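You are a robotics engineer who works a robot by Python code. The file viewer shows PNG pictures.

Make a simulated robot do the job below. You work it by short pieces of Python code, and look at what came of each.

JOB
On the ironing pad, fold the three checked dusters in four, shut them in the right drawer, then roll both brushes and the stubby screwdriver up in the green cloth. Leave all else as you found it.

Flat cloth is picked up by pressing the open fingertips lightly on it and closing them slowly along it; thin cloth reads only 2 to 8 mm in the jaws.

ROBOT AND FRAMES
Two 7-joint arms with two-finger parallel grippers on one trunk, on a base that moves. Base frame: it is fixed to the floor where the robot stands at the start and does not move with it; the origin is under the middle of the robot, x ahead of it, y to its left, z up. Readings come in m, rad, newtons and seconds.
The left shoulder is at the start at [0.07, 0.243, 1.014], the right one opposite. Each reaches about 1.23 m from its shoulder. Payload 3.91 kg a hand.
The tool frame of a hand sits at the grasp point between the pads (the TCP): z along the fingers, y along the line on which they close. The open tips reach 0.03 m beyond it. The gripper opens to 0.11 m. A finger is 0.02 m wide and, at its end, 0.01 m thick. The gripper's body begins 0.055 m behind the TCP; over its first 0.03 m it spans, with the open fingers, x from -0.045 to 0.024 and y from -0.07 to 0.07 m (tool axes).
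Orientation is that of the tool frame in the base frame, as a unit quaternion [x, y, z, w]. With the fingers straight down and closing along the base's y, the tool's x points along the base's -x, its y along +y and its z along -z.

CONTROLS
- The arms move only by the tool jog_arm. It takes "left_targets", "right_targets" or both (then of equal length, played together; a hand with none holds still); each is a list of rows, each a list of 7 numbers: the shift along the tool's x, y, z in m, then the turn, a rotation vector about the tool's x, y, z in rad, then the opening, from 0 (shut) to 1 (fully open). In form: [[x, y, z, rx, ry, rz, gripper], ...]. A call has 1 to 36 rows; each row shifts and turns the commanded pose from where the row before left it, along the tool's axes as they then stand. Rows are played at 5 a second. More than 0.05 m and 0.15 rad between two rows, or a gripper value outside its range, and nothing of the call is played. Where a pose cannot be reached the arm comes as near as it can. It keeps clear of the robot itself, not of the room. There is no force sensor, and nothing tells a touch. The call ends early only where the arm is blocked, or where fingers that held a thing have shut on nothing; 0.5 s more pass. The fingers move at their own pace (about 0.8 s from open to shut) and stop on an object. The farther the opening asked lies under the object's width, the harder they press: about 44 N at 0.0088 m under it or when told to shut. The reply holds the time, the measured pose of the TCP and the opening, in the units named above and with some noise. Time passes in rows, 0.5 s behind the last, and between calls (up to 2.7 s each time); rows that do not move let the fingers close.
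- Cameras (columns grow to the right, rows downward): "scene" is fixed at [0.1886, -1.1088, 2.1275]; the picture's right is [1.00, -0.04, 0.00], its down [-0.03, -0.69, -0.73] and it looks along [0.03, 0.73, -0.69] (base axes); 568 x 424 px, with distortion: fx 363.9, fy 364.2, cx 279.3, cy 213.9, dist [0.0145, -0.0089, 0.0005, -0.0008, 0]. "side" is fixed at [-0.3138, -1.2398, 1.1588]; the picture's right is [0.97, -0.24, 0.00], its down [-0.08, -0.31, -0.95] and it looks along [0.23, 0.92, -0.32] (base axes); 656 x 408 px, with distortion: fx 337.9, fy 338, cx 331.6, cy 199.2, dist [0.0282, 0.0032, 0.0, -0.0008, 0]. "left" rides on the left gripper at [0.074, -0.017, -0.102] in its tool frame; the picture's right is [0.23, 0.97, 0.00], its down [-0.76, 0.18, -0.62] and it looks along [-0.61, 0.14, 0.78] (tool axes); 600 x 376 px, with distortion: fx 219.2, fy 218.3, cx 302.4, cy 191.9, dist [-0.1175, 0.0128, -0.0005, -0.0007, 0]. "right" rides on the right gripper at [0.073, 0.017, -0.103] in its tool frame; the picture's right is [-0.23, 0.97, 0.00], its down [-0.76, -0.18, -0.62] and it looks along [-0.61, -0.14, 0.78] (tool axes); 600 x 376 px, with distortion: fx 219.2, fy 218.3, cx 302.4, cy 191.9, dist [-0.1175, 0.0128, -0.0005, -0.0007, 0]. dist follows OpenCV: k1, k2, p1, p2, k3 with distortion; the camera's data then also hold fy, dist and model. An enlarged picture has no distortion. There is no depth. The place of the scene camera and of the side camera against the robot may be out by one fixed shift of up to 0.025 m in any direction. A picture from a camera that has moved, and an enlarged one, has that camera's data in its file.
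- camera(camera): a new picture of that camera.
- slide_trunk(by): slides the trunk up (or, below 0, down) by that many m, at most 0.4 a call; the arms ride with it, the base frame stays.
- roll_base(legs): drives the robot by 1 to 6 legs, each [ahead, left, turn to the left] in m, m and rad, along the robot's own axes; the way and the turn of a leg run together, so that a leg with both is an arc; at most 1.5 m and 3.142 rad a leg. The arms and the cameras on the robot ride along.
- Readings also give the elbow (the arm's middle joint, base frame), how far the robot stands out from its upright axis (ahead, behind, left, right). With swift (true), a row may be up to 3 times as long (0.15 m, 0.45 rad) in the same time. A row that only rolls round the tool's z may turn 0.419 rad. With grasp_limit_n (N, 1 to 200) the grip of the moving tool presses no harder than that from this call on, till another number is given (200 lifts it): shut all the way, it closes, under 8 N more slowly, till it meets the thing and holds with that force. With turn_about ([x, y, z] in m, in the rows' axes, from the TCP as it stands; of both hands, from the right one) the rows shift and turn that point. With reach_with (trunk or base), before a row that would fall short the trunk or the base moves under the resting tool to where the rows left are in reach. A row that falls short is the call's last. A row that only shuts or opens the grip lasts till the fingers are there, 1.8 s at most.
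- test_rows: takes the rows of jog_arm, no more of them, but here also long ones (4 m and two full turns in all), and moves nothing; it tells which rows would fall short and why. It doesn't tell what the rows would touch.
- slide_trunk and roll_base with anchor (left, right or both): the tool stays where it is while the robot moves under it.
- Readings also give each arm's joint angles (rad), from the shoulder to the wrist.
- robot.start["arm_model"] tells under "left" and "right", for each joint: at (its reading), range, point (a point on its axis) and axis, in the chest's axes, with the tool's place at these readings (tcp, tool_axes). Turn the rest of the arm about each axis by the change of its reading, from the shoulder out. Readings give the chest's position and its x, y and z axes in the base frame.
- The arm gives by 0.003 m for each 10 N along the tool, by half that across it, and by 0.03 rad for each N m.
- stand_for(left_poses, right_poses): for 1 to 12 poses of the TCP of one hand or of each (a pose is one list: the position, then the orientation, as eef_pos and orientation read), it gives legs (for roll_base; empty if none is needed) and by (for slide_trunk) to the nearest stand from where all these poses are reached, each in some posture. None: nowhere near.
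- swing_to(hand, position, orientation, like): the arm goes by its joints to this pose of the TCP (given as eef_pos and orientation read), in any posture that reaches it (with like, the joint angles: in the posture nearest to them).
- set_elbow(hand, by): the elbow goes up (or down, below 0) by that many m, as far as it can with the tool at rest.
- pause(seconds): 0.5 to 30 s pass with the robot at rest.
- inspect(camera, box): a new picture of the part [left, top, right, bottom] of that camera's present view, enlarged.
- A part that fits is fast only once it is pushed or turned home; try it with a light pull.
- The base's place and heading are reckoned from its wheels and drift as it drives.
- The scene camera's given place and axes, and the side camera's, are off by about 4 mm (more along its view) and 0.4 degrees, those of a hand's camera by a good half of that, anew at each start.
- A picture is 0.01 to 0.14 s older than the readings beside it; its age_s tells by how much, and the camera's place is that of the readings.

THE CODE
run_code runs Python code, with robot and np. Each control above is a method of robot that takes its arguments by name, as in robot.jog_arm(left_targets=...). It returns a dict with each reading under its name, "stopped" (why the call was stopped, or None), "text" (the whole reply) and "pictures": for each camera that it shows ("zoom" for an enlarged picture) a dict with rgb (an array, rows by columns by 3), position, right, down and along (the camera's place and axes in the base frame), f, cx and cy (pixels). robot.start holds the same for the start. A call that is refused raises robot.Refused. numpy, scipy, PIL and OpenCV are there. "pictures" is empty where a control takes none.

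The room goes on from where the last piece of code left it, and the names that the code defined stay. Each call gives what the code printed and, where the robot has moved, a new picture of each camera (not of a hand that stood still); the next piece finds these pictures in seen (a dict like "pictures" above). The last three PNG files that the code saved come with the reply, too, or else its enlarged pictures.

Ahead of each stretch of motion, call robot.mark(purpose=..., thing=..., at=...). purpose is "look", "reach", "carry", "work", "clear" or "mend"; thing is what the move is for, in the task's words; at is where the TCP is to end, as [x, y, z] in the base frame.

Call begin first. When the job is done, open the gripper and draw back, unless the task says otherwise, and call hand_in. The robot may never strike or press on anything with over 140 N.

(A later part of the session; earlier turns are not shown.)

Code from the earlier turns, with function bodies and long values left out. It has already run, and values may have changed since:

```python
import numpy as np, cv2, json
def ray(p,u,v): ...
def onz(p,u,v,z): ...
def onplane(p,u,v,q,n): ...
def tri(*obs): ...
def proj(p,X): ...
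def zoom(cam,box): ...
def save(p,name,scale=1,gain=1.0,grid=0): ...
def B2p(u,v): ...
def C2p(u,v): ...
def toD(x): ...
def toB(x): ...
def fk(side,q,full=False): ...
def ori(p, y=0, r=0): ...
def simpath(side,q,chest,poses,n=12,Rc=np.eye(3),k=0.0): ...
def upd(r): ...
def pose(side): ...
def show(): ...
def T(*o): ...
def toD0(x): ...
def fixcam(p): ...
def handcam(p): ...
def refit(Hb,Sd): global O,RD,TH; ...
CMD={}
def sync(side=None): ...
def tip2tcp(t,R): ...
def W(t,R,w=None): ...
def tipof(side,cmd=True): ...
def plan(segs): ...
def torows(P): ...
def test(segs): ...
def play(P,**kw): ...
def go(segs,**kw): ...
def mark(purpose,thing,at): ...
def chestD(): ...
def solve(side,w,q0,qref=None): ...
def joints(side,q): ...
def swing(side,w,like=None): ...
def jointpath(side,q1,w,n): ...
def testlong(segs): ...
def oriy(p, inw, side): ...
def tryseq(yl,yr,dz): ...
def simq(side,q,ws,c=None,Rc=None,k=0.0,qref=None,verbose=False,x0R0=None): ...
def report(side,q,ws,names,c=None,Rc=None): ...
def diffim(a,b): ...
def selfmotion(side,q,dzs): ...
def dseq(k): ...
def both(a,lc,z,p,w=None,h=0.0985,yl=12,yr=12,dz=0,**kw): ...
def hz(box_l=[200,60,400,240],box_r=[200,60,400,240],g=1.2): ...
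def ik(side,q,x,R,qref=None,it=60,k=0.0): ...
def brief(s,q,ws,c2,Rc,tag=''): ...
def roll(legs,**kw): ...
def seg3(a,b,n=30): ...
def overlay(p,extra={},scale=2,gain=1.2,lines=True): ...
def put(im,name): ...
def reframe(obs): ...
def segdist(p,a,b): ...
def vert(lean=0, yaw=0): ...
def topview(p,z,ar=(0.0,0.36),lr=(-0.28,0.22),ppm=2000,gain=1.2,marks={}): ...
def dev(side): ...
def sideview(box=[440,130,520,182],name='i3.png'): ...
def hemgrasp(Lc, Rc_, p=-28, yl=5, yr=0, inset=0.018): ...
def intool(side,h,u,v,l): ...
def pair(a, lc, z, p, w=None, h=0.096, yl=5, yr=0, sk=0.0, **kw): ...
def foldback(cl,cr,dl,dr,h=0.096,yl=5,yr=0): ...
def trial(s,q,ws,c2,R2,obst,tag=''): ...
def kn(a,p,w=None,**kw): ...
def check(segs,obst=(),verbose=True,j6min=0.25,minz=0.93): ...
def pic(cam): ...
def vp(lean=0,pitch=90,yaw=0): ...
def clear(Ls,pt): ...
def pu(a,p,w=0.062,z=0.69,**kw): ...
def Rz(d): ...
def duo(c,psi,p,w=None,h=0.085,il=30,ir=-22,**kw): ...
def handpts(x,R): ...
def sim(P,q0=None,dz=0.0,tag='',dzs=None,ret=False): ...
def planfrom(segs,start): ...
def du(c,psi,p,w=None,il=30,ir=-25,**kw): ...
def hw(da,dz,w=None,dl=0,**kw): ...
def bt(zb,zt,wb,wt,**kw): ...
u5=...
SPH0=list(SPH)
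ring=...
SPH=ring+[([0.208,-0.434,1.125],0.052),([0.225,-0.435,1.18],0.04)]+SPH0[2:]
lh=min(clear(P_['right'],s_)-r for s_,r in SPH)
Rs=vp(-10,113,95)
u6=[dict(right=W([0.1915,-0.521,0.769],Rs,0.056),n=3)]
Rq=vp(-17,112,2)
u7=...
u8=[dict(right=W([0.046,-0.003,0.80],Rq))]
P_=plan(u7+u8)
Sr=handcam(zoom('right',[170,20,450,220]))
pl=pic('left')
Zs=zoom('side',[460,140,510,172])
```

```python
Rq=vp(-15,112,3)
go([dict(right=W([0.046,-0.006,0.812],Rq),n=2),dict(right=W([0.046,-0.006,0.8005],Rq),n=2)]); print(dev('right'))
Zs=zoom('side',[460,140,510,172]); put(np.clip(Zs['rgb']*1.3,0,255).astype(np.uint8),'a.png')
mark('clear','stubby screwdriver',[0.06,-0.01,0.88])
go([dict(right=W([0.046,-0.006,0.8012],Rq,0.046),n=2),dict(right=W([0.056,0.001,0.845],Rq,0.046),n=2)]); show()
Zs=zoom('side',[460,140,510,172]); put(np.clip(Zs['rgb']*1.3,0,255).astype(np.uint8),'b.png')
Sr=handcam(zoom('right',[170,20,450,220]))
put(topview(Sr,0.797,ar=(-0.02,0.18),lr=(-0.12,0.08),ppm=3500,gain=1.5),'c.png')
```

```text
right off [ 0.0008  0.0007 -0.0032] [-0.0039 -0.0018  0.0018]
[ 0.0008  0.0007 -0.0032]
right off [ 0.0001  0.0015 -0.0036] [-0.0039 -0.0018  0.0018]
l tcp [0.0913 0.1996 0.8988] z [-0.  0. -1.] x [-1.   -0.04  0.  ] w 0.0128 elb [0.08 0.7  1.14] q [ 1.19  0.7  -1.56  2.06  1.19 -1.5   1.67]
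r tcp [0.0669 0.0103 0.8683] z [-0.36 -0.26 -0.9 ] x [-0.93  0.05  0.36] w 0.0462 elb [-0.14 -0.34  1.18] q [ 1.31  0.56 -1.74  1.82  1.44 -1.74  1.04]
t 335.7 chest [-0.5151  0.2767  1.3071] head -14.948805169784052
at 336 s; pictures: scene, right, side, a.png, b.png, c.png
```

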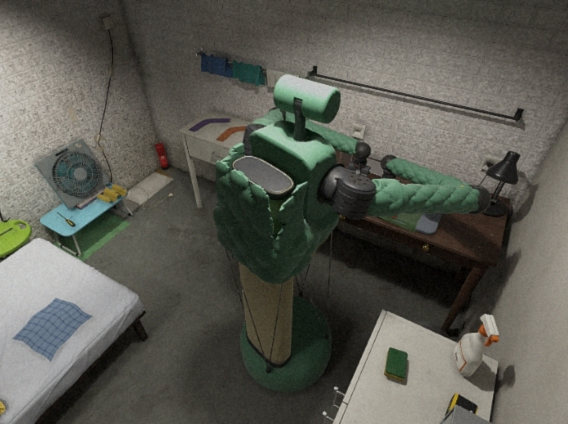

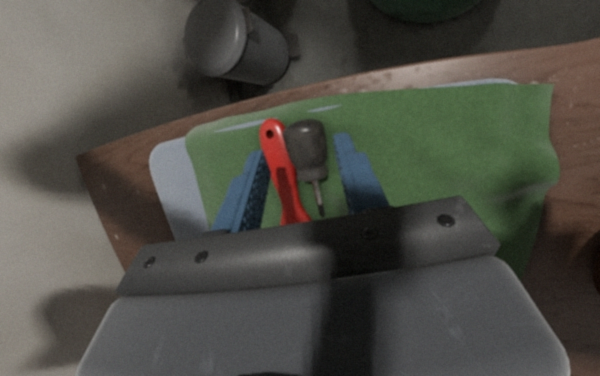

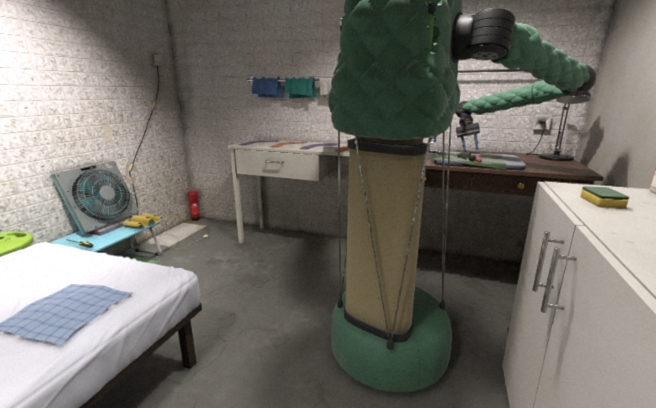

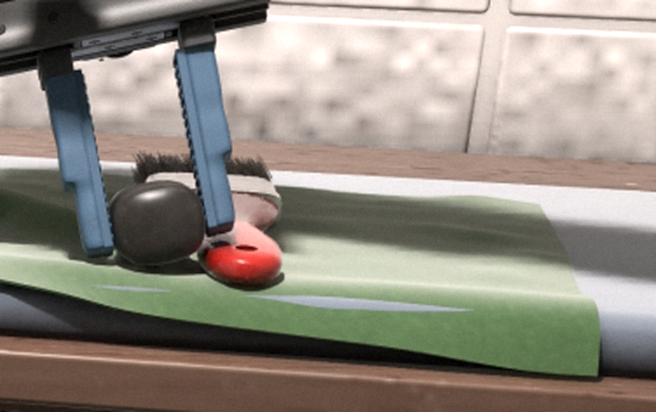

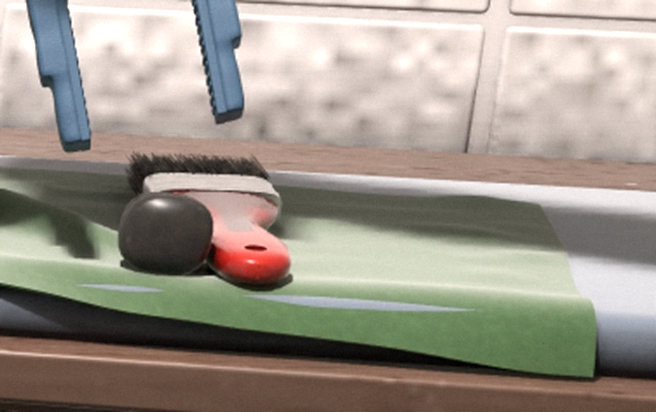

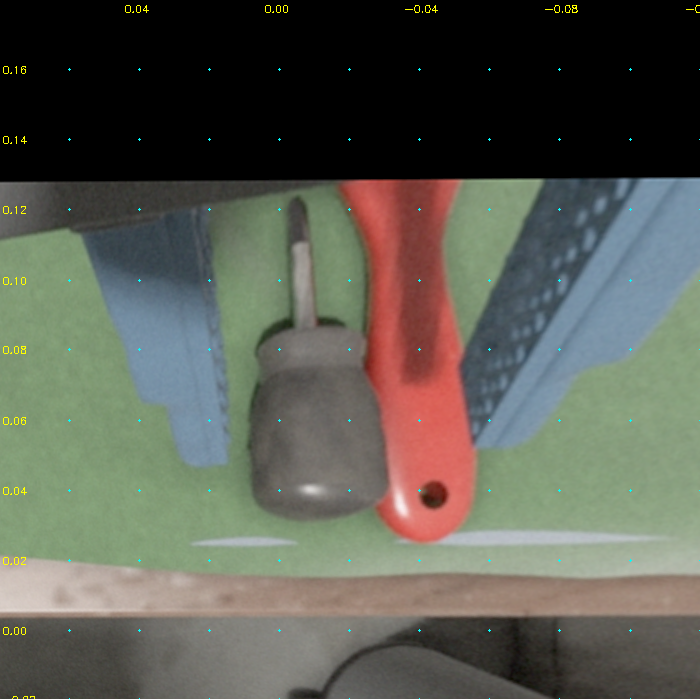

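```python
Rtb=vp(0,90,-176)
v1=[dict(right=W([0.055,-0.06,0.86],vp(-8,100,1),0.04),n=2),dict(right=W([0.05,-0.19,0.845],vp(2,86,0),0.036),left=W([0.12,0.15,0.87],vp(0,90,-45))),dict(left=W([0.155,0.0,0.85],vp(0,90,-165)),vr=0.145),dict(left=W([0.158,-0.033,0.825],Rtb),n=2)]
P_=plan(v1); o=sim(P_)
hh=min(min(clear([b],p) for p in handpts(a[0],a[1])) for a,b in zip(P_['left'],P_['right']))
if hh>0.02:
    mark('carry','toothbrush',[0.158,-0.033,0.835]); go(v1); show(); print(dev('left'),dev('right'))
    pl=pic('left'); put(topview(pl,0.80,ar=(0.05,0.30),lr=(-0.20,0.08),ppm=2800,gain=1.2),'a.png')
    pr=pic('right'); put(topview(pr,0.785,ar=(-0.02,0.28),lr=(-0.24,0.06),ppm=2400,gain=1.5),'b.png')
    Zs=zoom('side',[455,138,515,176]); put(np.clip(Zs['rgb']*1.3,0,255).astype(np.uint8),'c.png')
```

```text
l n 25 lim j4 0.47 |j6| 1.29 err 0.000 elb z>1.14 l>0.446 lamp arm 0.279 hand 0.279 bott 0.168 [ 1.36  0.23 -1.8   1.51  1.38 -1.29 -1.48] [0.13 0.45 1.19]
 r n 25 lim j6 0.30 |j6| 1.23 err 0.000 elb z>1.19 l>-0.480 lamp arm 0.165 hand 0.161 bott 0.214 [ 1.25  1.04 -1.65  1.95  1.26 -1.23  0.71] [-0.35 -0.48  1.21]
   hand-hand 0.037 arm-arm 0.089
left off [ 0.0008 -0.0018 -0.0023] [0.0053 0.0063 0.0025]
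right off [ 0.0001 -0.0004 -0.0032] [-0.0053 -0.0025  0.0008]
l tcp [ 0.1588 -0.0348  0.8527] z [-0.01  0.01 -1.  ] x [ 1.    0.07 -0.01] w 0.0128 elb [0.13 0.45 1.19] q [ 1.37  0.24 -1.79  1.53  1.38 -1.3  -1.46]
r tcp [ 0.048  -0.1915  0.8717] z [ 0.07  0.03 -1.  ] x [-1.    0.   -0.07] w 0.0362 elb [-0.36 -0.48  1.21] q [ 1.25  1.04 -1.66  1.98  1.23 -1.23  0.73]
t 341.8 chest [-0.5161  0.2714  1.306 ] head -14.948805169784052
[ 0.0008 -0.0018 -0.0023] [ 0.0001 -0.0004 -0.0032]
at 342 s; pictures: scene, right, left, side, a.png, b.png, c.png
```

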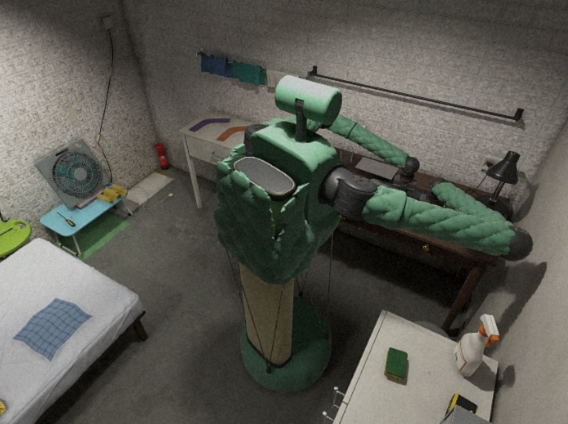

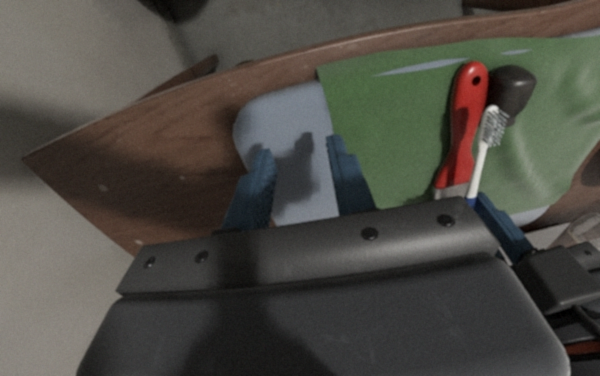

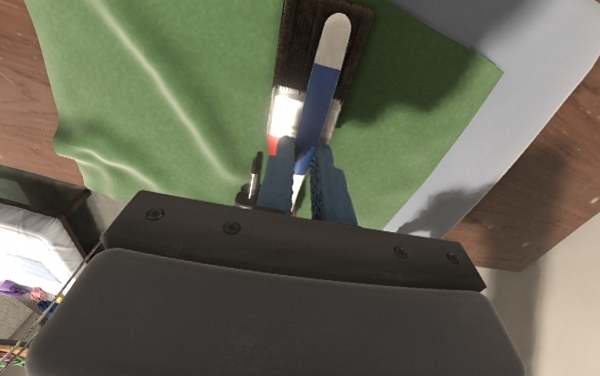

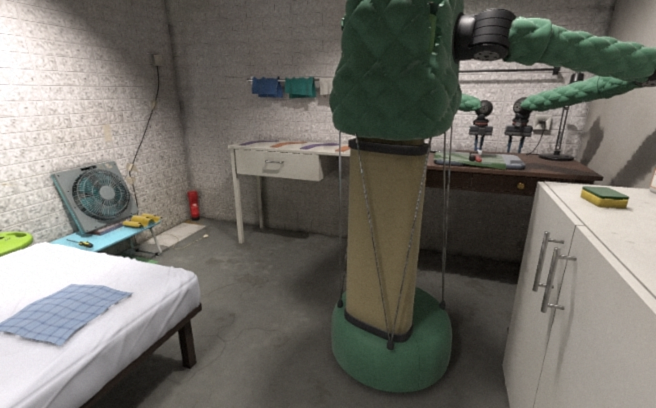

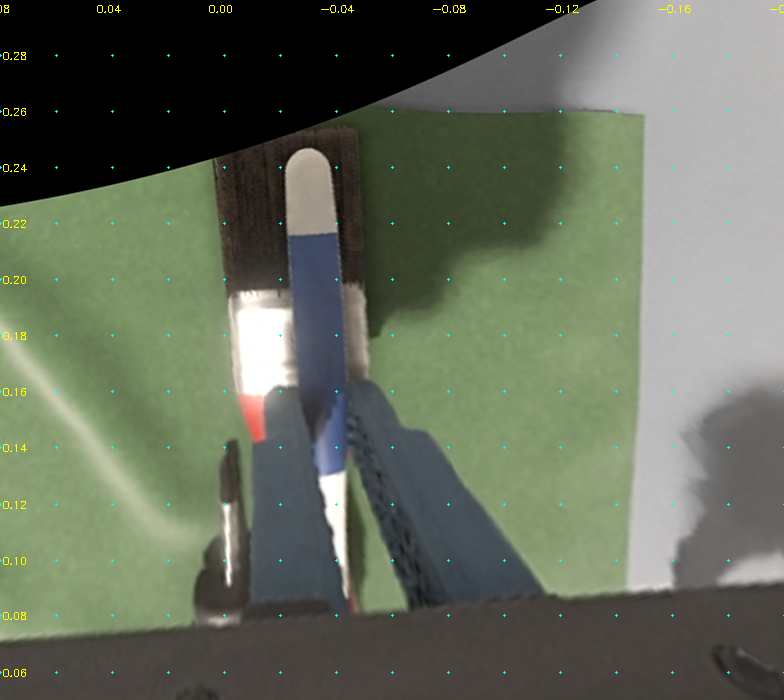

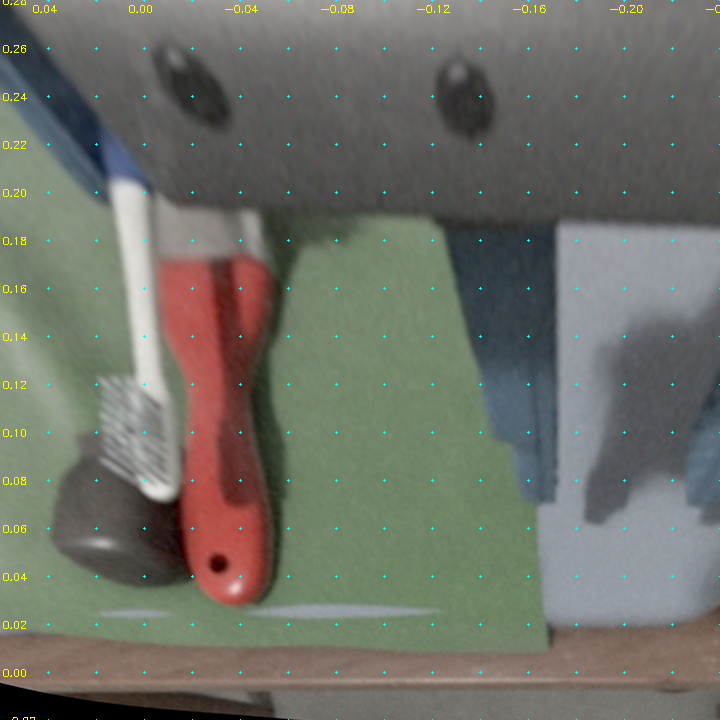

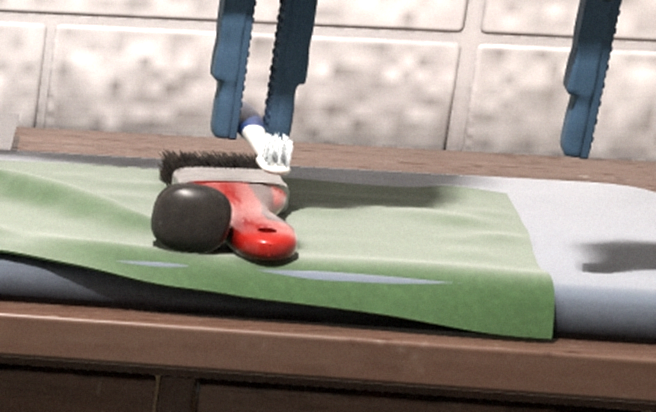

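```python
go([dict(left=W([0.158,-0.028,0.812],Rtb),n=1),dict(left=W([0.158,-0.028,0.8072],Rtb),n=1)]); print(dev('left'))
Zs=zoom('side',[455,138,515,176]); put(np.clip(Zs['rgb']*1.3,0,255).astype(np.uint8),'a.png')
mark('clear','toothbrush',[0.17,-0.04,0.875])
go([dict(left=W([0.158,-0.028,0.8077],Rtb,0.028),n=2),dict(left=W([0.165,-0.032,0.84],Rtb,0.034),n=2)])
RL=vp(-1.5,87,180); RR=vp(1.5,87,0)
v2=[dict(left=W([0.21,-0.09,0.845],vp(0,88,181),0.036),right=W([0.055,-0.175,0.83],RR,0.036),n=2),dict(left=W([0.222,-0.153,0.805],RL,0.036),right=W([0.060,-0.151,0.805],RR,0.036),n=3)]
P_=plan(v2); o=sim(P_)
mark('reach','green cloth',[0.14,-0.152,0.814]); go(v2); show(); print(dev('left'),dev('right'))
pl=pic('left'); pr=pic('right')
put(np.hstack([topview(pl,0.7845,ar=(0.0,0.30),lr=(-0.22,0.04),ppm=2200,gain=1.2),topview(pr,0.7845,ar=(0.0,0.30),lr=(-0.22,0.04),ppm=2200,gain=1.5)]),'b.png')
Zs=zoom('side',[455,138,525,182]); put(np.clip(Zs['rgb']*1.3,0,255).astype(np.uint8),'c.png')
```

```text
[ 0.0008 -0.0005 -0.0009]
 l n 5 lim j2 0.36 |j6| 1.32 err 0.000 elb z>1.16 l>0.301 lamp arm 0.160 hand 0.164 bott 0.189 [ 1.32 -0.04 -1.75  1.01  1.48 -1.33 -1.8 ] [0.09 0.3  1.16]
 r n 5 lim j4 0.57 |j6| 1.22 err 0.000 elb z>1.18 l>-0.480 lamp arm 0.169 hand 0.169 bott 0.222 [ 1.21  0.95 -1.68  1.92  1.21 -1.22  0.78] [-0.31 -0.46  1.18]
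   hand-hand 0.028 arm-arm 0.078
left off [ 0.0013 -0.0008 -0.0022] [0.0074 0.0023 0.0007]
right off [ 0.0004  0.0001 -0.0034] [-0.0044 -0.009   0.002 ]
l tcp [ 0.2249 -0.1545  0.8327] z [-0.05  0.03 -1.  ] x [ 1.    0.   -0.05] w 0.0369 elb [0.09 0.31 1.17] q [ 1.33 -0.03 -1.76  1.04  1.49 -1.33 -1.78]
r tcp [ 0.0588 -0.1516  0.8315] z [ 0.06  0.02 -1.  ] x [-1.   -0.   -0.06] w 0.0362 elb [-0.32 -0.46  1.18] q [ 1.21  0.96 -1.67  1.94  1.18 -1.23  0.8 ]
t 346.1 chest [-0.5155  0.2693  1.3064] head -14.948805169784052
[ 0.0013 -0.0008 -0.0022] [ 0.0004  0.0001 -0.0034]
at 346 s; pictures: scene, right, left, side, a.png, b.png, c.png
```

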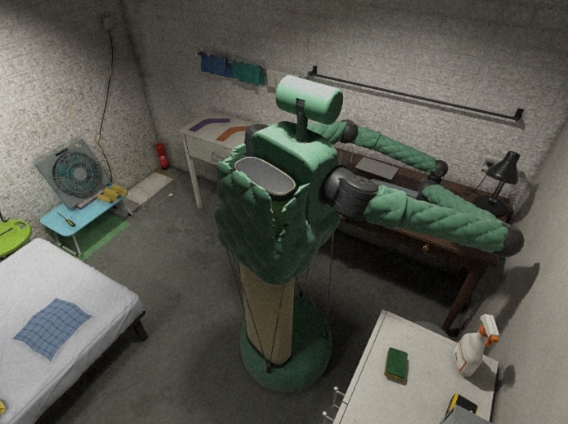

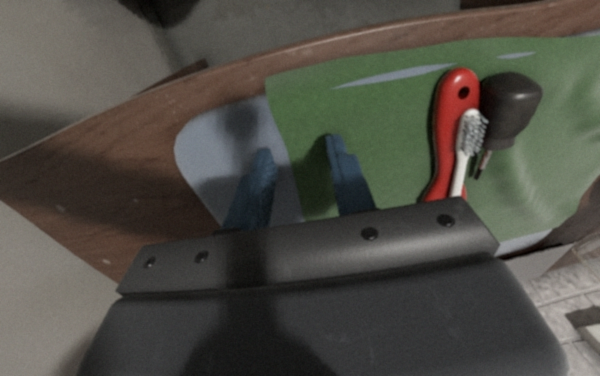

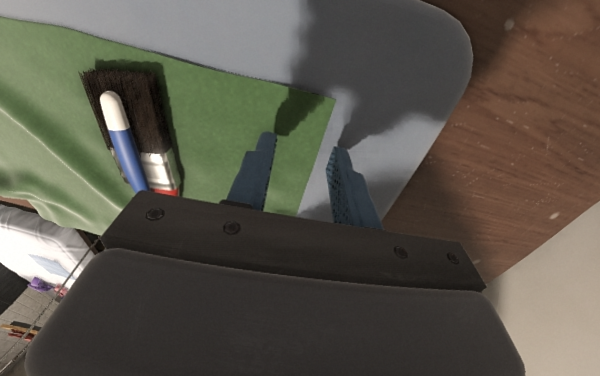

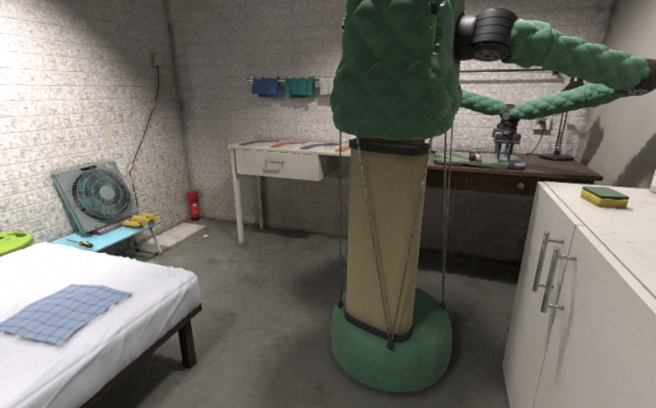

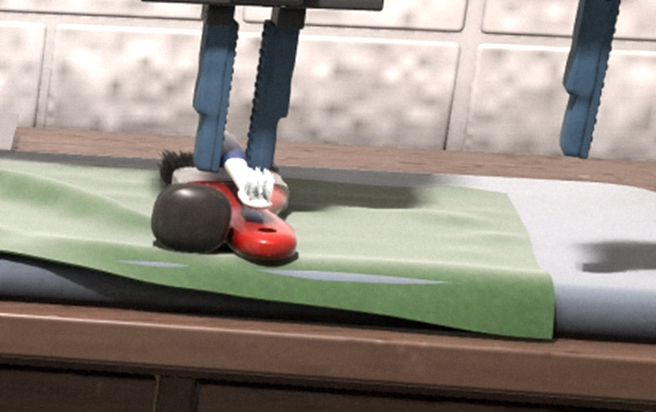

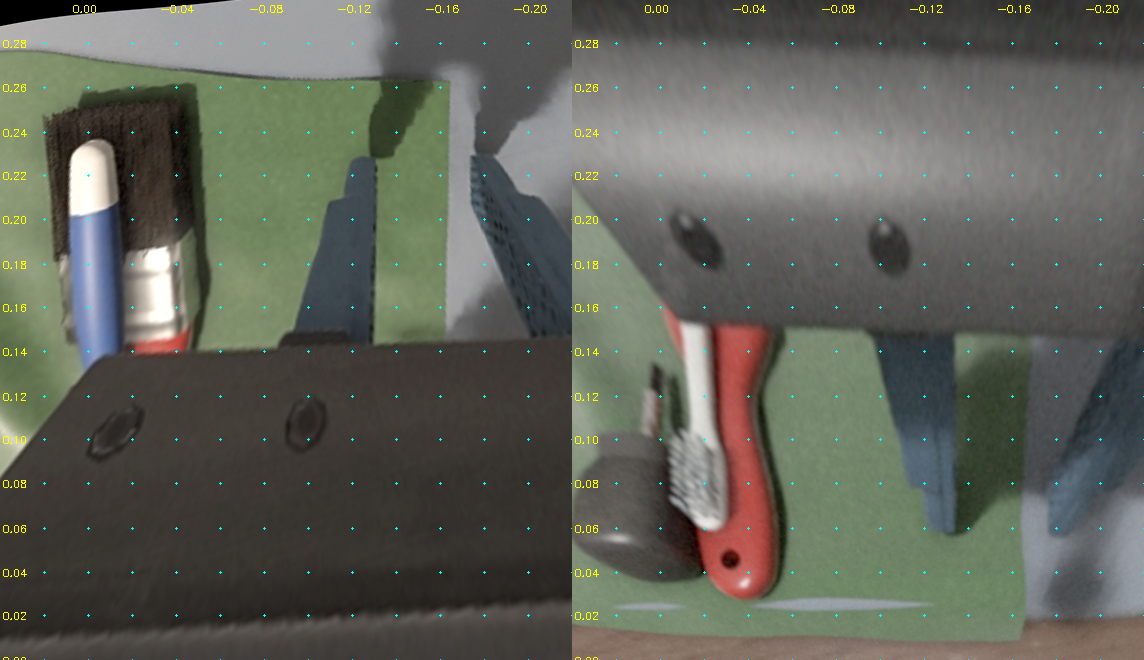

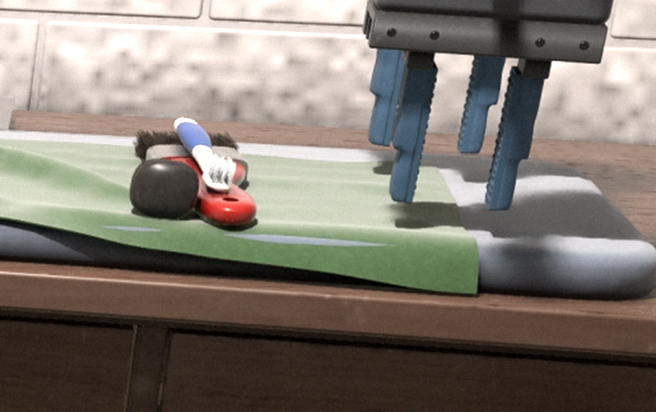

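```python
def fl(dl,dz,w=None,lean=1.5,**kw): return dict(left=W([0.221,-0.150+dl,0.7846+dz],vp(-lean,87,180),w),right=W([0.060,-0.151+dl,0.7858+dz],vp(lean,87,0),w),**kw)
go([fl(0,0.004,0.036,n=1),fl(0,0,0.036,n=1)]); print(dev('left'),dev('right'))
mark('work','green cloth',[0.14,-0.135,0.814])
go([fl(0.016,0,0.003,n=9),fl(0.017,0,0.0,n=1)],grasp_limit_n=40); show(); print(dev('left'),dev('right'))
a_=zoom('left',[200,60,420,200])['rgb']; b_=zoom('right',[190,60,410,200])['rgb']
put(np.vstack([a_,np.clip(b_*1.6,0,255).astype(np.uint8)]),'a.png')
Zs=zoom('side',[455,138,525,182]); put(np.clip(Zs['rgb']*1.3,0,255).astype(np.uint8),'c.png')
```

```text
[ 0.0005 -0.0002  0.0004] [ 0.0001 -0.0001 -0.    ]
l tcp [ 0.223  -0.1354  0.8155] z [-0.05  0.03 -1.  ] x [ 1.   -0.   -0.05] w 0.0024 elb [0.1  0.33 1.16] q [ 1.31 -0.   -1.76  1.07  1.47 -1.32 -1.78]
r tcp [ 0.0593 -0.1363  0.8164] z [ 0.06  0.02 -1.  ] x [-1.   -0.   -0.06] w 0.0024 elb [-0.31 -0.45  1.17] q [ 1.2   0.93 -1.69  1.93  1.16 -1.22  0.82]
t 349.3 chest [-0.5172  0.2708  1.3067] head -14.948805169784052
[ 0.0004 -0.0016  0.001 ] [ 0.0009 -0.0015  0.0007]
at 349 s; pictures: scene, right, left, side, a.png, c.png
```

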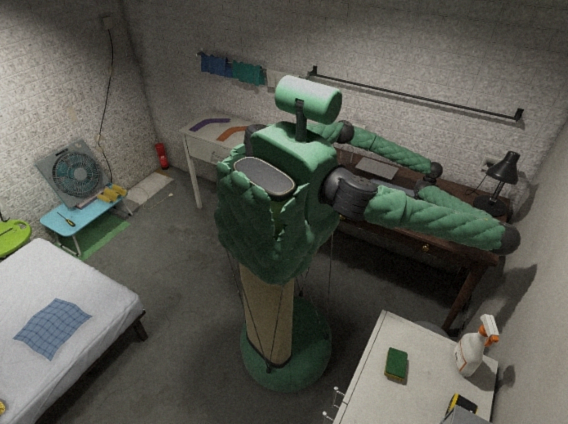

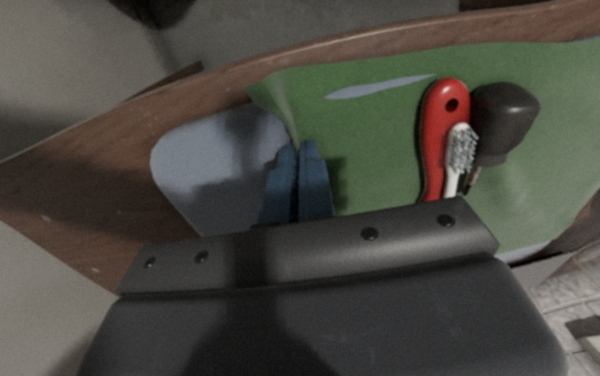

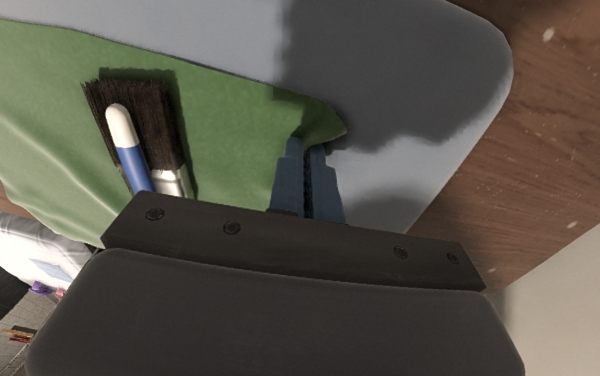

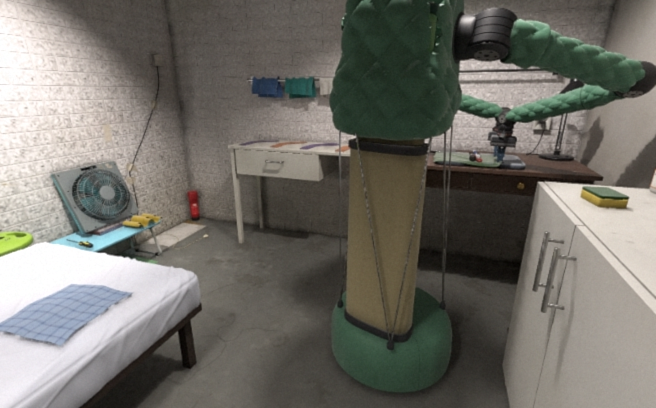

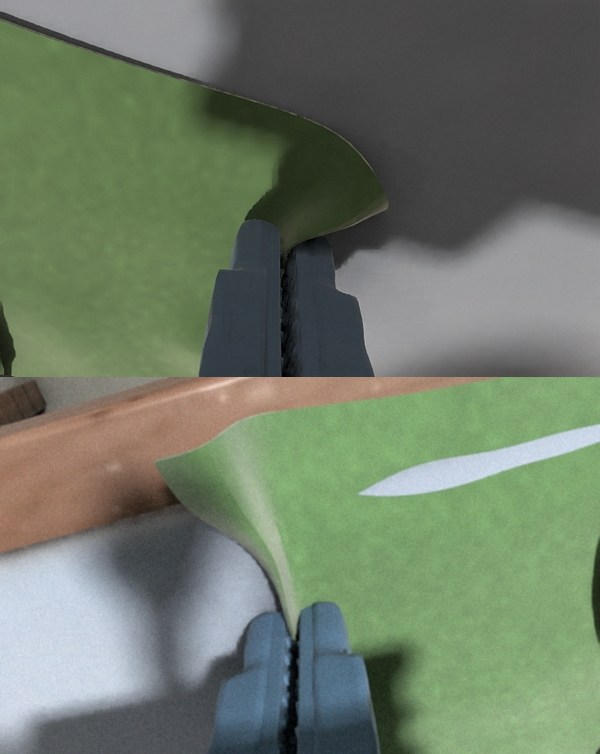

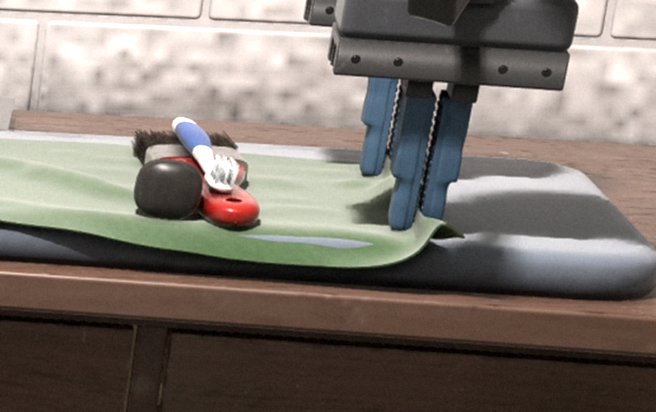

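```python
def fa(l,z,lean,w=None,dlL=0,dzL=0,**kw): return dict(left=W([0.221,l+dlL,z+0.0022+dzL],vp(-lean,87,180),w),right=W([0.061,l,z+0.0034],vp(lean,87,0),w),**kw)
w1=[fa(-0.127,0.803,1,n=1),fa(-0.108,0.831,-2,n=2),fa(-0.08,0.850,-7,n=2),fa(-0.045,0.853,-14,n=2),fa(-0.016,0.840,-20,dlL=0.003,dzL=-0.005,n=2),fa(-0.008,0.829,-23,dlL=0.006,dzL=-0.011,n=1)]
o=sim(plan(w1))
mark('work','green cloth',[0.14,0.005,0.855]); go(w1); show()
Zs=zoom('side',[455,138,515,176]); put(np.clip(Zs['rgb']*1.3,0,255).astype(np.uint8),'c.png')
a_=zoom('left',[170,20,470,210])['rgb']; b_=zoom('right',[140,20,440,210])['rgb']
put(np.vstack([a_,np.clip(b_*1.6,0,255).astype(np.uint8)]),'a.png')
```

```text
l n 10 lim j2 0.42 |j6| 0.97 err 0.000 elb z>1.14 l>0.331 lamp arm 0.186 hand 0.190 bott 0.132 [ 1.24  0.44 -1.64  1.53  1.42 -0.97 -1.81] [0.12 0.56 1.14]
 r n 10 lim j6 0.32 |j6| 1.25 err 0.000 elb z>1.17 l>-0.457 lamp arm 0.202 hand 0.225 bott 0.257 [ 1.29  0.6  -1.79  1.98  1.   -1.68  1.2 ] [-0.16 -0.36  1.17]
   hand-hand 0.031 arm-arm 0.078
right off [-0.0002  0.0008 -0.003 ] [-0.0028 -0.0045  0.0047]
l tcp [0.2231 0.0106 0.8468] z [-0.05 -0.38 -0.92] x [ 1.   -0.02 -0.05] w 0.0023 elb [0.12 0.56 1.15] q [ 1.25  0.44 -1.65  1.56  1.41 -0.97 -1.78]
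r tcp [0.0592 0.0045 0.857 ] z [ 0.06 -0.39 -0.92] x [-1.   -0.03 -0.05] w 0.0024 elb [-0.16 -0.36  1.17] q [ 1.29  0.61 -1.79  2.    0.98 -1.69  1.21]
t 351.9 chest [-0.5147  0.2744  1.3069] head -14.948805169784052
at 352 s; pictures: scene, right, left, side, c.png, a.png
```

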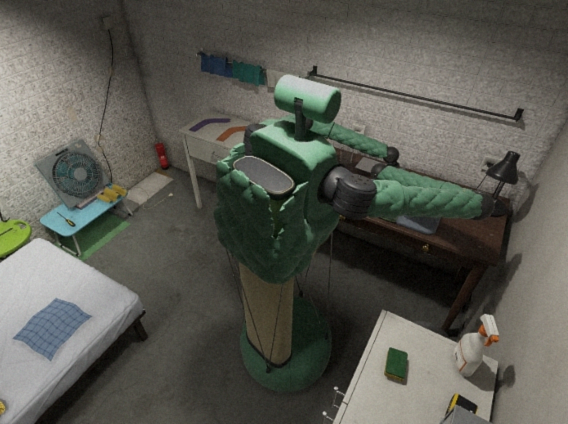

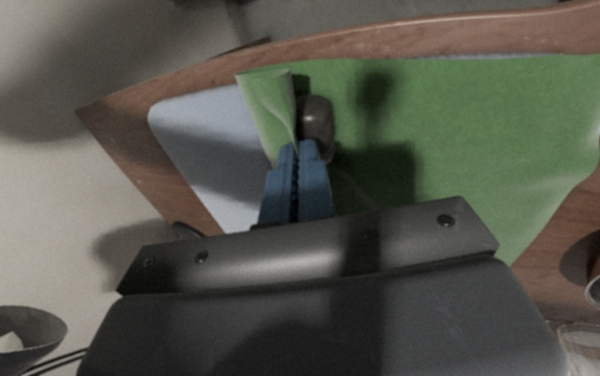

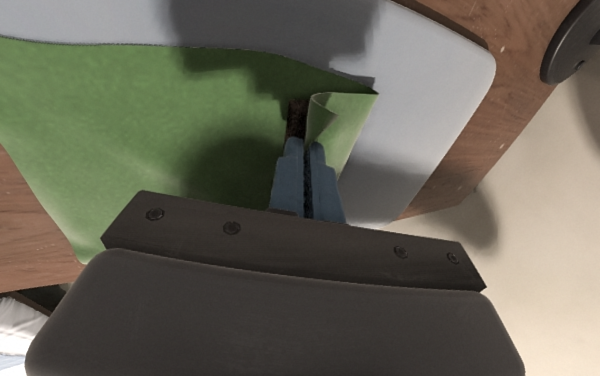

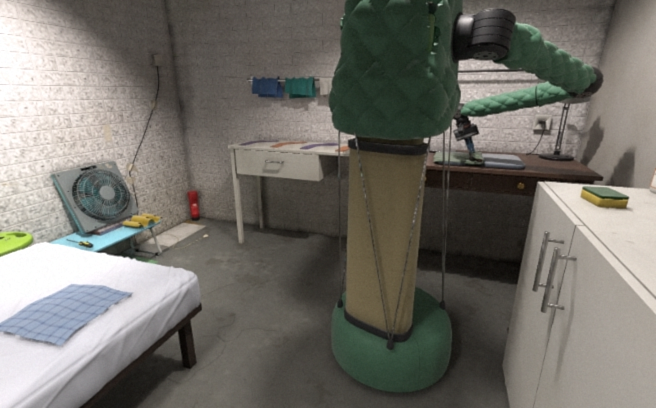

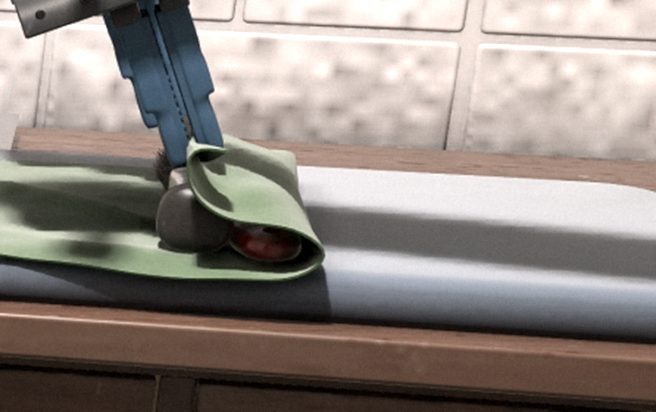

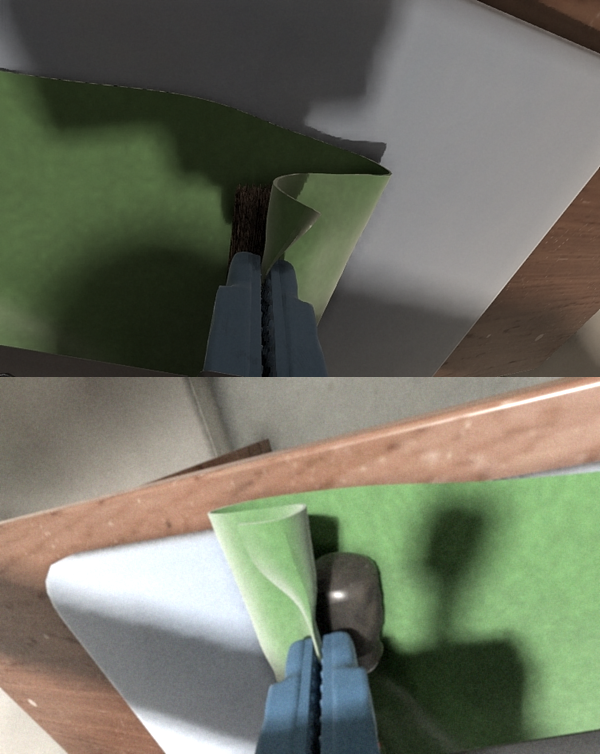

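```python
w2=[fa(0.0,0.827,-25,dlL=0.002,dzL=-0.011,n=1),fa(0.004,0.828,-25,0.02,dlL=0.002,dzL=-0.010,n=2),fa(0.03,0.852,-24,0.03,dlL=0.002,dzL=-0.010,n=2),
    dict(left=W([0.215,0.10,0.89],vp(14,88,178),0.04),right=W([0.045,0.02,0.88],vp(-12,80,0),0.06),n=3)]
o=sim(plan(w2))
mark('clear','green cloth',[0.04,0.02,0.91]); go(w2); show()
Zs=zoom('side',[455,138,515,176]); put(np.clip(Zs['rgb']*1.3,0,255).astype(np.uint8),'c.png')
pl=pic('left'); pr=pic('right')
put(np.hstack([topview(pl,0.80,ar=(-0.02,0.30),lr=(-0.10,0.14),ppm=2200,gain=1.3),topview(pr,0.80,ar=(-0.02,0.30),lr=(-0.10,0.14),ppm=2200,gain=1.5)]),'b.png')
```

```text
l n 8 lim j4 0.79 |j6| 0.93 err 0.000 elb z>1.14 l>0.566 lamp arm 0.408 hand 0.369 bott 0.124 [ 1.36  0.58 -1.68  1.72  1.45 -1.15 -1.78] [0.12 0.63 1.21]
 r n 8 lim j6 0.26 |j6| 1.56 err 0.000 elb z>1.16 l>-0.387 lamp arm 0.211 hand 0.363 bott 0.355 [ 1.29  0.69 -1.71  2.13  0.97 -1.56  1.23] [-0.19 -0.39  1.18]
   hand-hand 0.032 arm-arm 0.080
right off [ 0.0002  0.0013 -0.003 ] [-0.0029 -0.0069  0.0013]
l tcp [0.2161 0.1068 0.9179] z [-0.05 -0.24 -0.97] x [ 1.   -0.04 -0.04] w 0.0403 elb [0.12 0.64 1.21] q [ 1.37  0.58 -1.68  1.74  1.44 -1.15 -1.76]
r tcp [0.04   0.0274 0.9059] z [ 0.18 -0.21 -0.96] x [-0.98 -0.04 -0.18] w 0.0604 elb [-0.19 -0.39  1.18] q [ 1.29  0.69 -1.72  2.15  0.96 -1.57  1.25]
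t 354.8 chest [-0.5148  0.2753  1.3062] head -14.948805169784052
at 355 s; pictures: scene, right, left, side, c.png, b.png
```

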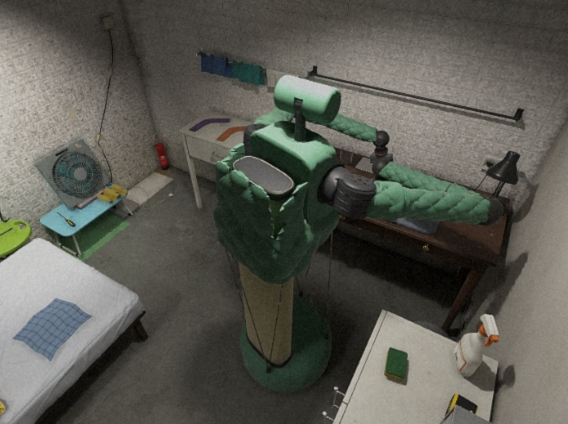

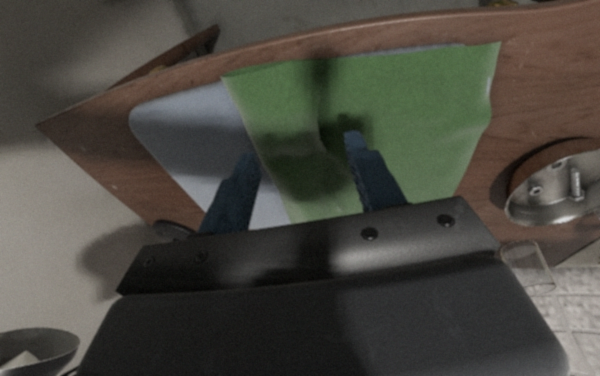

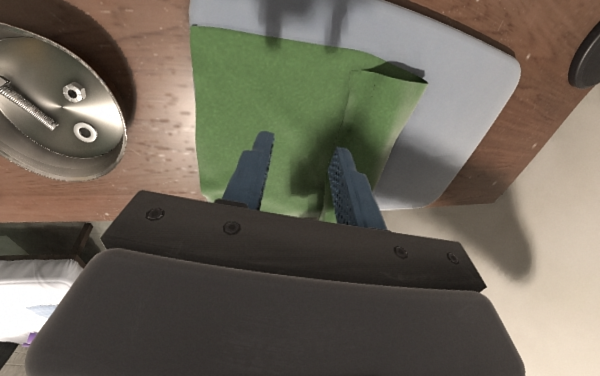

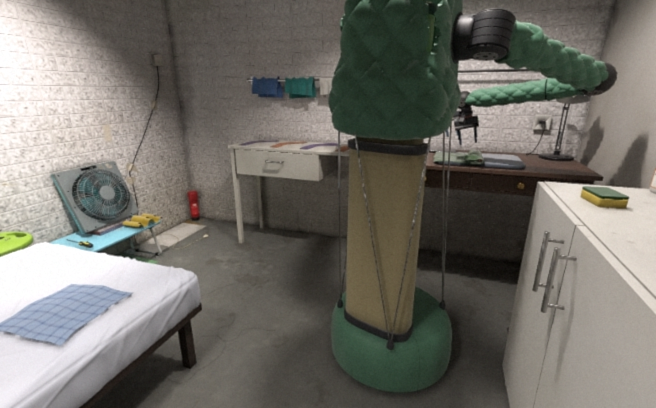

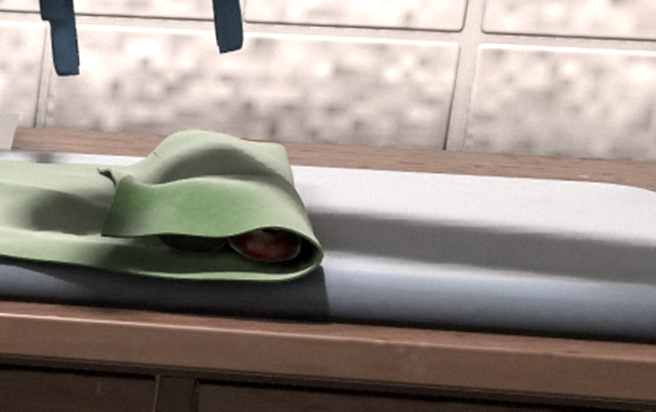

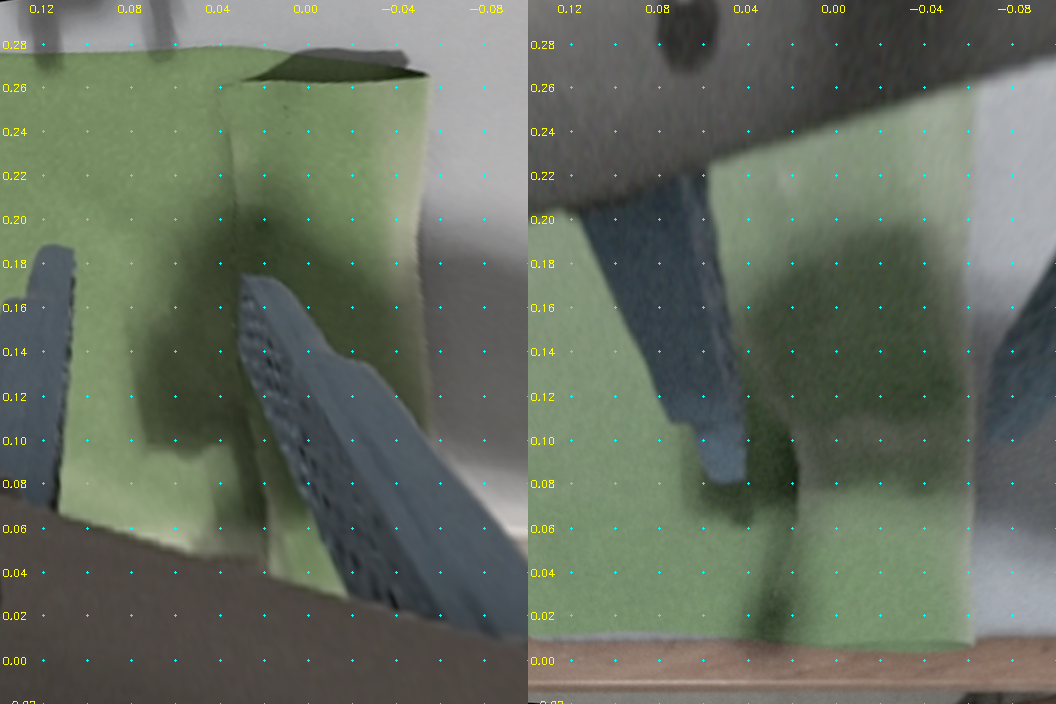

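```python
R0K=12; KA=0.068; KL=-0.024; KZ=0.8045
def rot2(P,th):  # bundle turned toward the left by th degrees; points are (dl,dz)
    t=np.radians(th); P=np.array(P); return np.c_[P[:,0]*np.cos(t)+P[:,1]*np.sin(t),-P[:,0]*np.sin(t)+P[:,1]*np.cos(t)]
fing=rot2([[sx*0.048,sz*0.01] for sx in(-1,1) for sz in(-1,1)],-R0K)
scr=[[0.014+0.0185*np.cos(t)*(1+0.08*abs(np.sin(2*t))),-0.0025+0.0178*np.sin(t)*(1+0.08*abs(np.sin(2*t)))] for t in np.linspace(0,2*np.pi,24)]
near=np.vstack([fing,scr]); far=np.array([[-0.028,-0.0195],[0.028,-0.0195],[-0.028,-0.004],[0.028,-0.004],[-0.008,0.005],[0.008,0.005]])
def kpose(th,l,w=None,up=0.0,a=KA,pf=1.0,**kw):
    hn=-rot2(near,th)[:,1].min(); hf=-rot2(far,th)[:,1].min()
    m=min(1,th/25); z=0.7845+hn+0.0035*m-0.0003*(1-m)+up; zf=0.7845+hf+0.0015*m
    p=pf*np.degrees(np.arcsin((z-zf)/0.185))
    return dict(right=W([a,l,z],ori(p,0,R0K-th),w),**kw)
for th in range(0,361,30):
    w=kpose(th,0)['right']; print(th,np.round(w[0]+0.03*w[1][:,2],4),round(np.degrees(np.arcsin(-w[1][2,2])),1))
k1=[dict(right=W([0.04,-0.005,0.875],ori(45,0,5),0.085),left=W([0.22,0.115,0.895],vp(10,90,178),0.04)),dict(right=W([0.062,KL+0.002,0.848],ori(2,0,R0K),0.098))]
k2=[dict(right=W([KA,KL+0.002,KZ+0.0035],ori(0,0,R0K),0.098),n=3)]
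ths=np.arange(7.5,331,7.5)
def kl(th): return KL+np.interp(th,[0,100,180,330],[0,0.035,0.02,-0.07])
k3=[kpose(th,kl(th),n=1,vr=0.15) for th in ths]
P_=plan(k1+k2+k3); o=sim(P_,ret=True)
for i in range(0,len(P_['right']),4): print(i,np.round(o['rightQ'][i],3),np.round(joints('right',o['rightQ'][i][:7])[0],2))
EDGE2=[[0,l,z] for l in np.arange(-0.2,0.15,0.02) for z in(0.735,0.757)]+[[0.024,l,0.775] for l in np.arange(-0.2,0.15,0.02)]
print(min(clear(P_['right'],o_) for o_ in EDGE2[:-18]))
```

```text
0 [0.068  0.     0.8047] 0.2
30 [0.068  0.     0.8163] -0.2
60 [0.068  0.     0.8304] 3.2
90 [0.068 0.    0.837] 7.2
120 [0.068  0.     0.8367] 8.9
150 [0.068  0.     0.8275] 9.7
180 [0.068  0.     0.8078] 5.2
210 [0.068  0.     0.8123] 4.9
240 [0.068  0.     0.8304] 6.9
270 [0.068 0.    0.837] 7.2
300 [0.068  0.     0.8367] 5.2
330 [0.068  0.     0.8275] 3.3
360 [0.068  0.     0.8085] 0.9
 l n 58 lim j4 0.78 |j6| 1.16 err 0.000 elb z>1.21 l>0.632 lamp arm 0.460 hand 0.422 bott 0.165 [ 1.39  0.58 -1.7   1.74  1.41 -1.2  -1.74] [0.12 0.63 1.22]
 r n 58 lim j3 0.03 |j6| 1.09 err 0.087 elb z>1.02 l>-0.451 lamp arm 0.246 hand 0.353 bott 0.166 [ 1.4   0.72 -2.54  1.85 -0.89 -1.36 -2.97] [-0.21 -0.41  1.2 ]
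   hand-hand 0.077 arm-arm 0.165
0 [ 1.268  0.737 -1.717  2.186  0.846 -1.486  1.277  0.     0.   ] [-0.21 -0.4   1.17]
4 [ 1.098  0.92  -1.721  2.31   0.202 -1.189  1.525  0.     0.   ] [-0.32 -0.45  1.14]
8 [ 0.851  0.94  -1.686  2.215 -0.593 -1.093  1.895  0.     0.   ] [-0.37 -0.44  1.07]
12 [ 0.73   0.883 -1.671  2.044 -1.033 -1.128  2.176  0.     0.   ] [-0.38 -0.42  1.03]
16 [ 0.77   0.86  -1.731  2.024 -1.044 -1.167  1.812  0.     0.   ] [-0.37 -0.41  1.03]
20 [ 0.853  0.85  -1.809  2.064 -0.959 -1.205  1.26   0.     0.   ] [-0.34 -0.42  1.05]
24 [ 0.96   0.833 -1.902  2.111 -0.829 -1.242  0.708  0.     0.   ] [-0.31 -0.42  1.07]
28 [ 1.062  0.804 -2.014  2.124 -0.761 -1.289  0.217  0.     0.   ] [-0.28 -0.42  1.1 ]
32 [ 1.165  0.774 -2.138  2.121 -0.718 -1.327 -0.24   0.     0.   ] [-0.25 -0.41  1.13]
36 [ 1.227  0.712 -2.271  2.07  -0.767 -1.411 -0.649  0.     0.   ] [-0.22 -0.4   1.14]
40 [ 1.298  0.661 -2.397  2.038 -0.79  -1.49  -1.067  0.     0.   ] [-0.19 -0.38  1.16]
44 [ 1.438  0.627 -2.532  2.088 -0.7   -1.51  -1.516  0.     0.   ] [-0.17 -0.38  1.22]
48 [ 1.464  0.672 -2.536  2.105 -0.707 -1.467 -2.041  0.     0.   ] [-0.18 -0.39  1.23]
52 [ 1.457  0.706 -2.536  2.089 -0.759 -1.457 -2.55   0.     0.   ] [-0.2  -0.41  1.23]
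56 [ 1.428  0.719 -2.536  1.979 -0.827 -1.413 -2.972  0.035  0.024] [-0.21 -0.41  1.22]
0.01719152201695662
at 355 s; pictures: none, as the robot has not moved
```

```python
mark('reach','green cloth with the brushes and screwdriver',[0.038,-0.022,0.808])
go(k1); show(); print(dev('right'))
Zs=zoom('side',[445,130,525,182]); put(np.clip(Zs['rgb']*1.3,0,255).astype(np.uint8),'c.png')
pl=pic('left'); put(topview(pl,0.80,ar=(-0.02,0.30),lr=(-0.12,0.22),ppm=2200,gain=1.3),'b.png')
Kr=handcam(zoom('right',[170,40,450,220])); put(np.clip(Kr['rgb']*1.5,0,255).astype(np.uint8),'a.png')
```

```text
right off [ 0.0004  0.0002 -0.0033] [ 0.0012 -0.0038  0.0008]
l tcp [0.2212 0.1199 0.9236] z [-0.01 -0.17 -0.99] x [ 1.   -0.04 -0.  ] w 0.0403 elb [0.12 0.64 1.22] q [ 1.4   0.59 -1.7   1.75  1.4  -1.2  -1.73]
r tcp [ 0.0324 -0.0218  0.8457] z [ 1.    0.   -0.03] x [-0.03  0.21 -0.98] w 0.0985 elb [-0.39 -0.43  1.04] q [ 0.75  0.91 -1.66  2.11 -0.98 -1.13  2.12]
t 358.2 chest [-0.5168  0.2746  1.3062] head -14.948805169784052
[ 0.0004  0.0002 -0.0033]
at 358 s; pictures: scene, right, left, side, c.png, b.png, a.png
```

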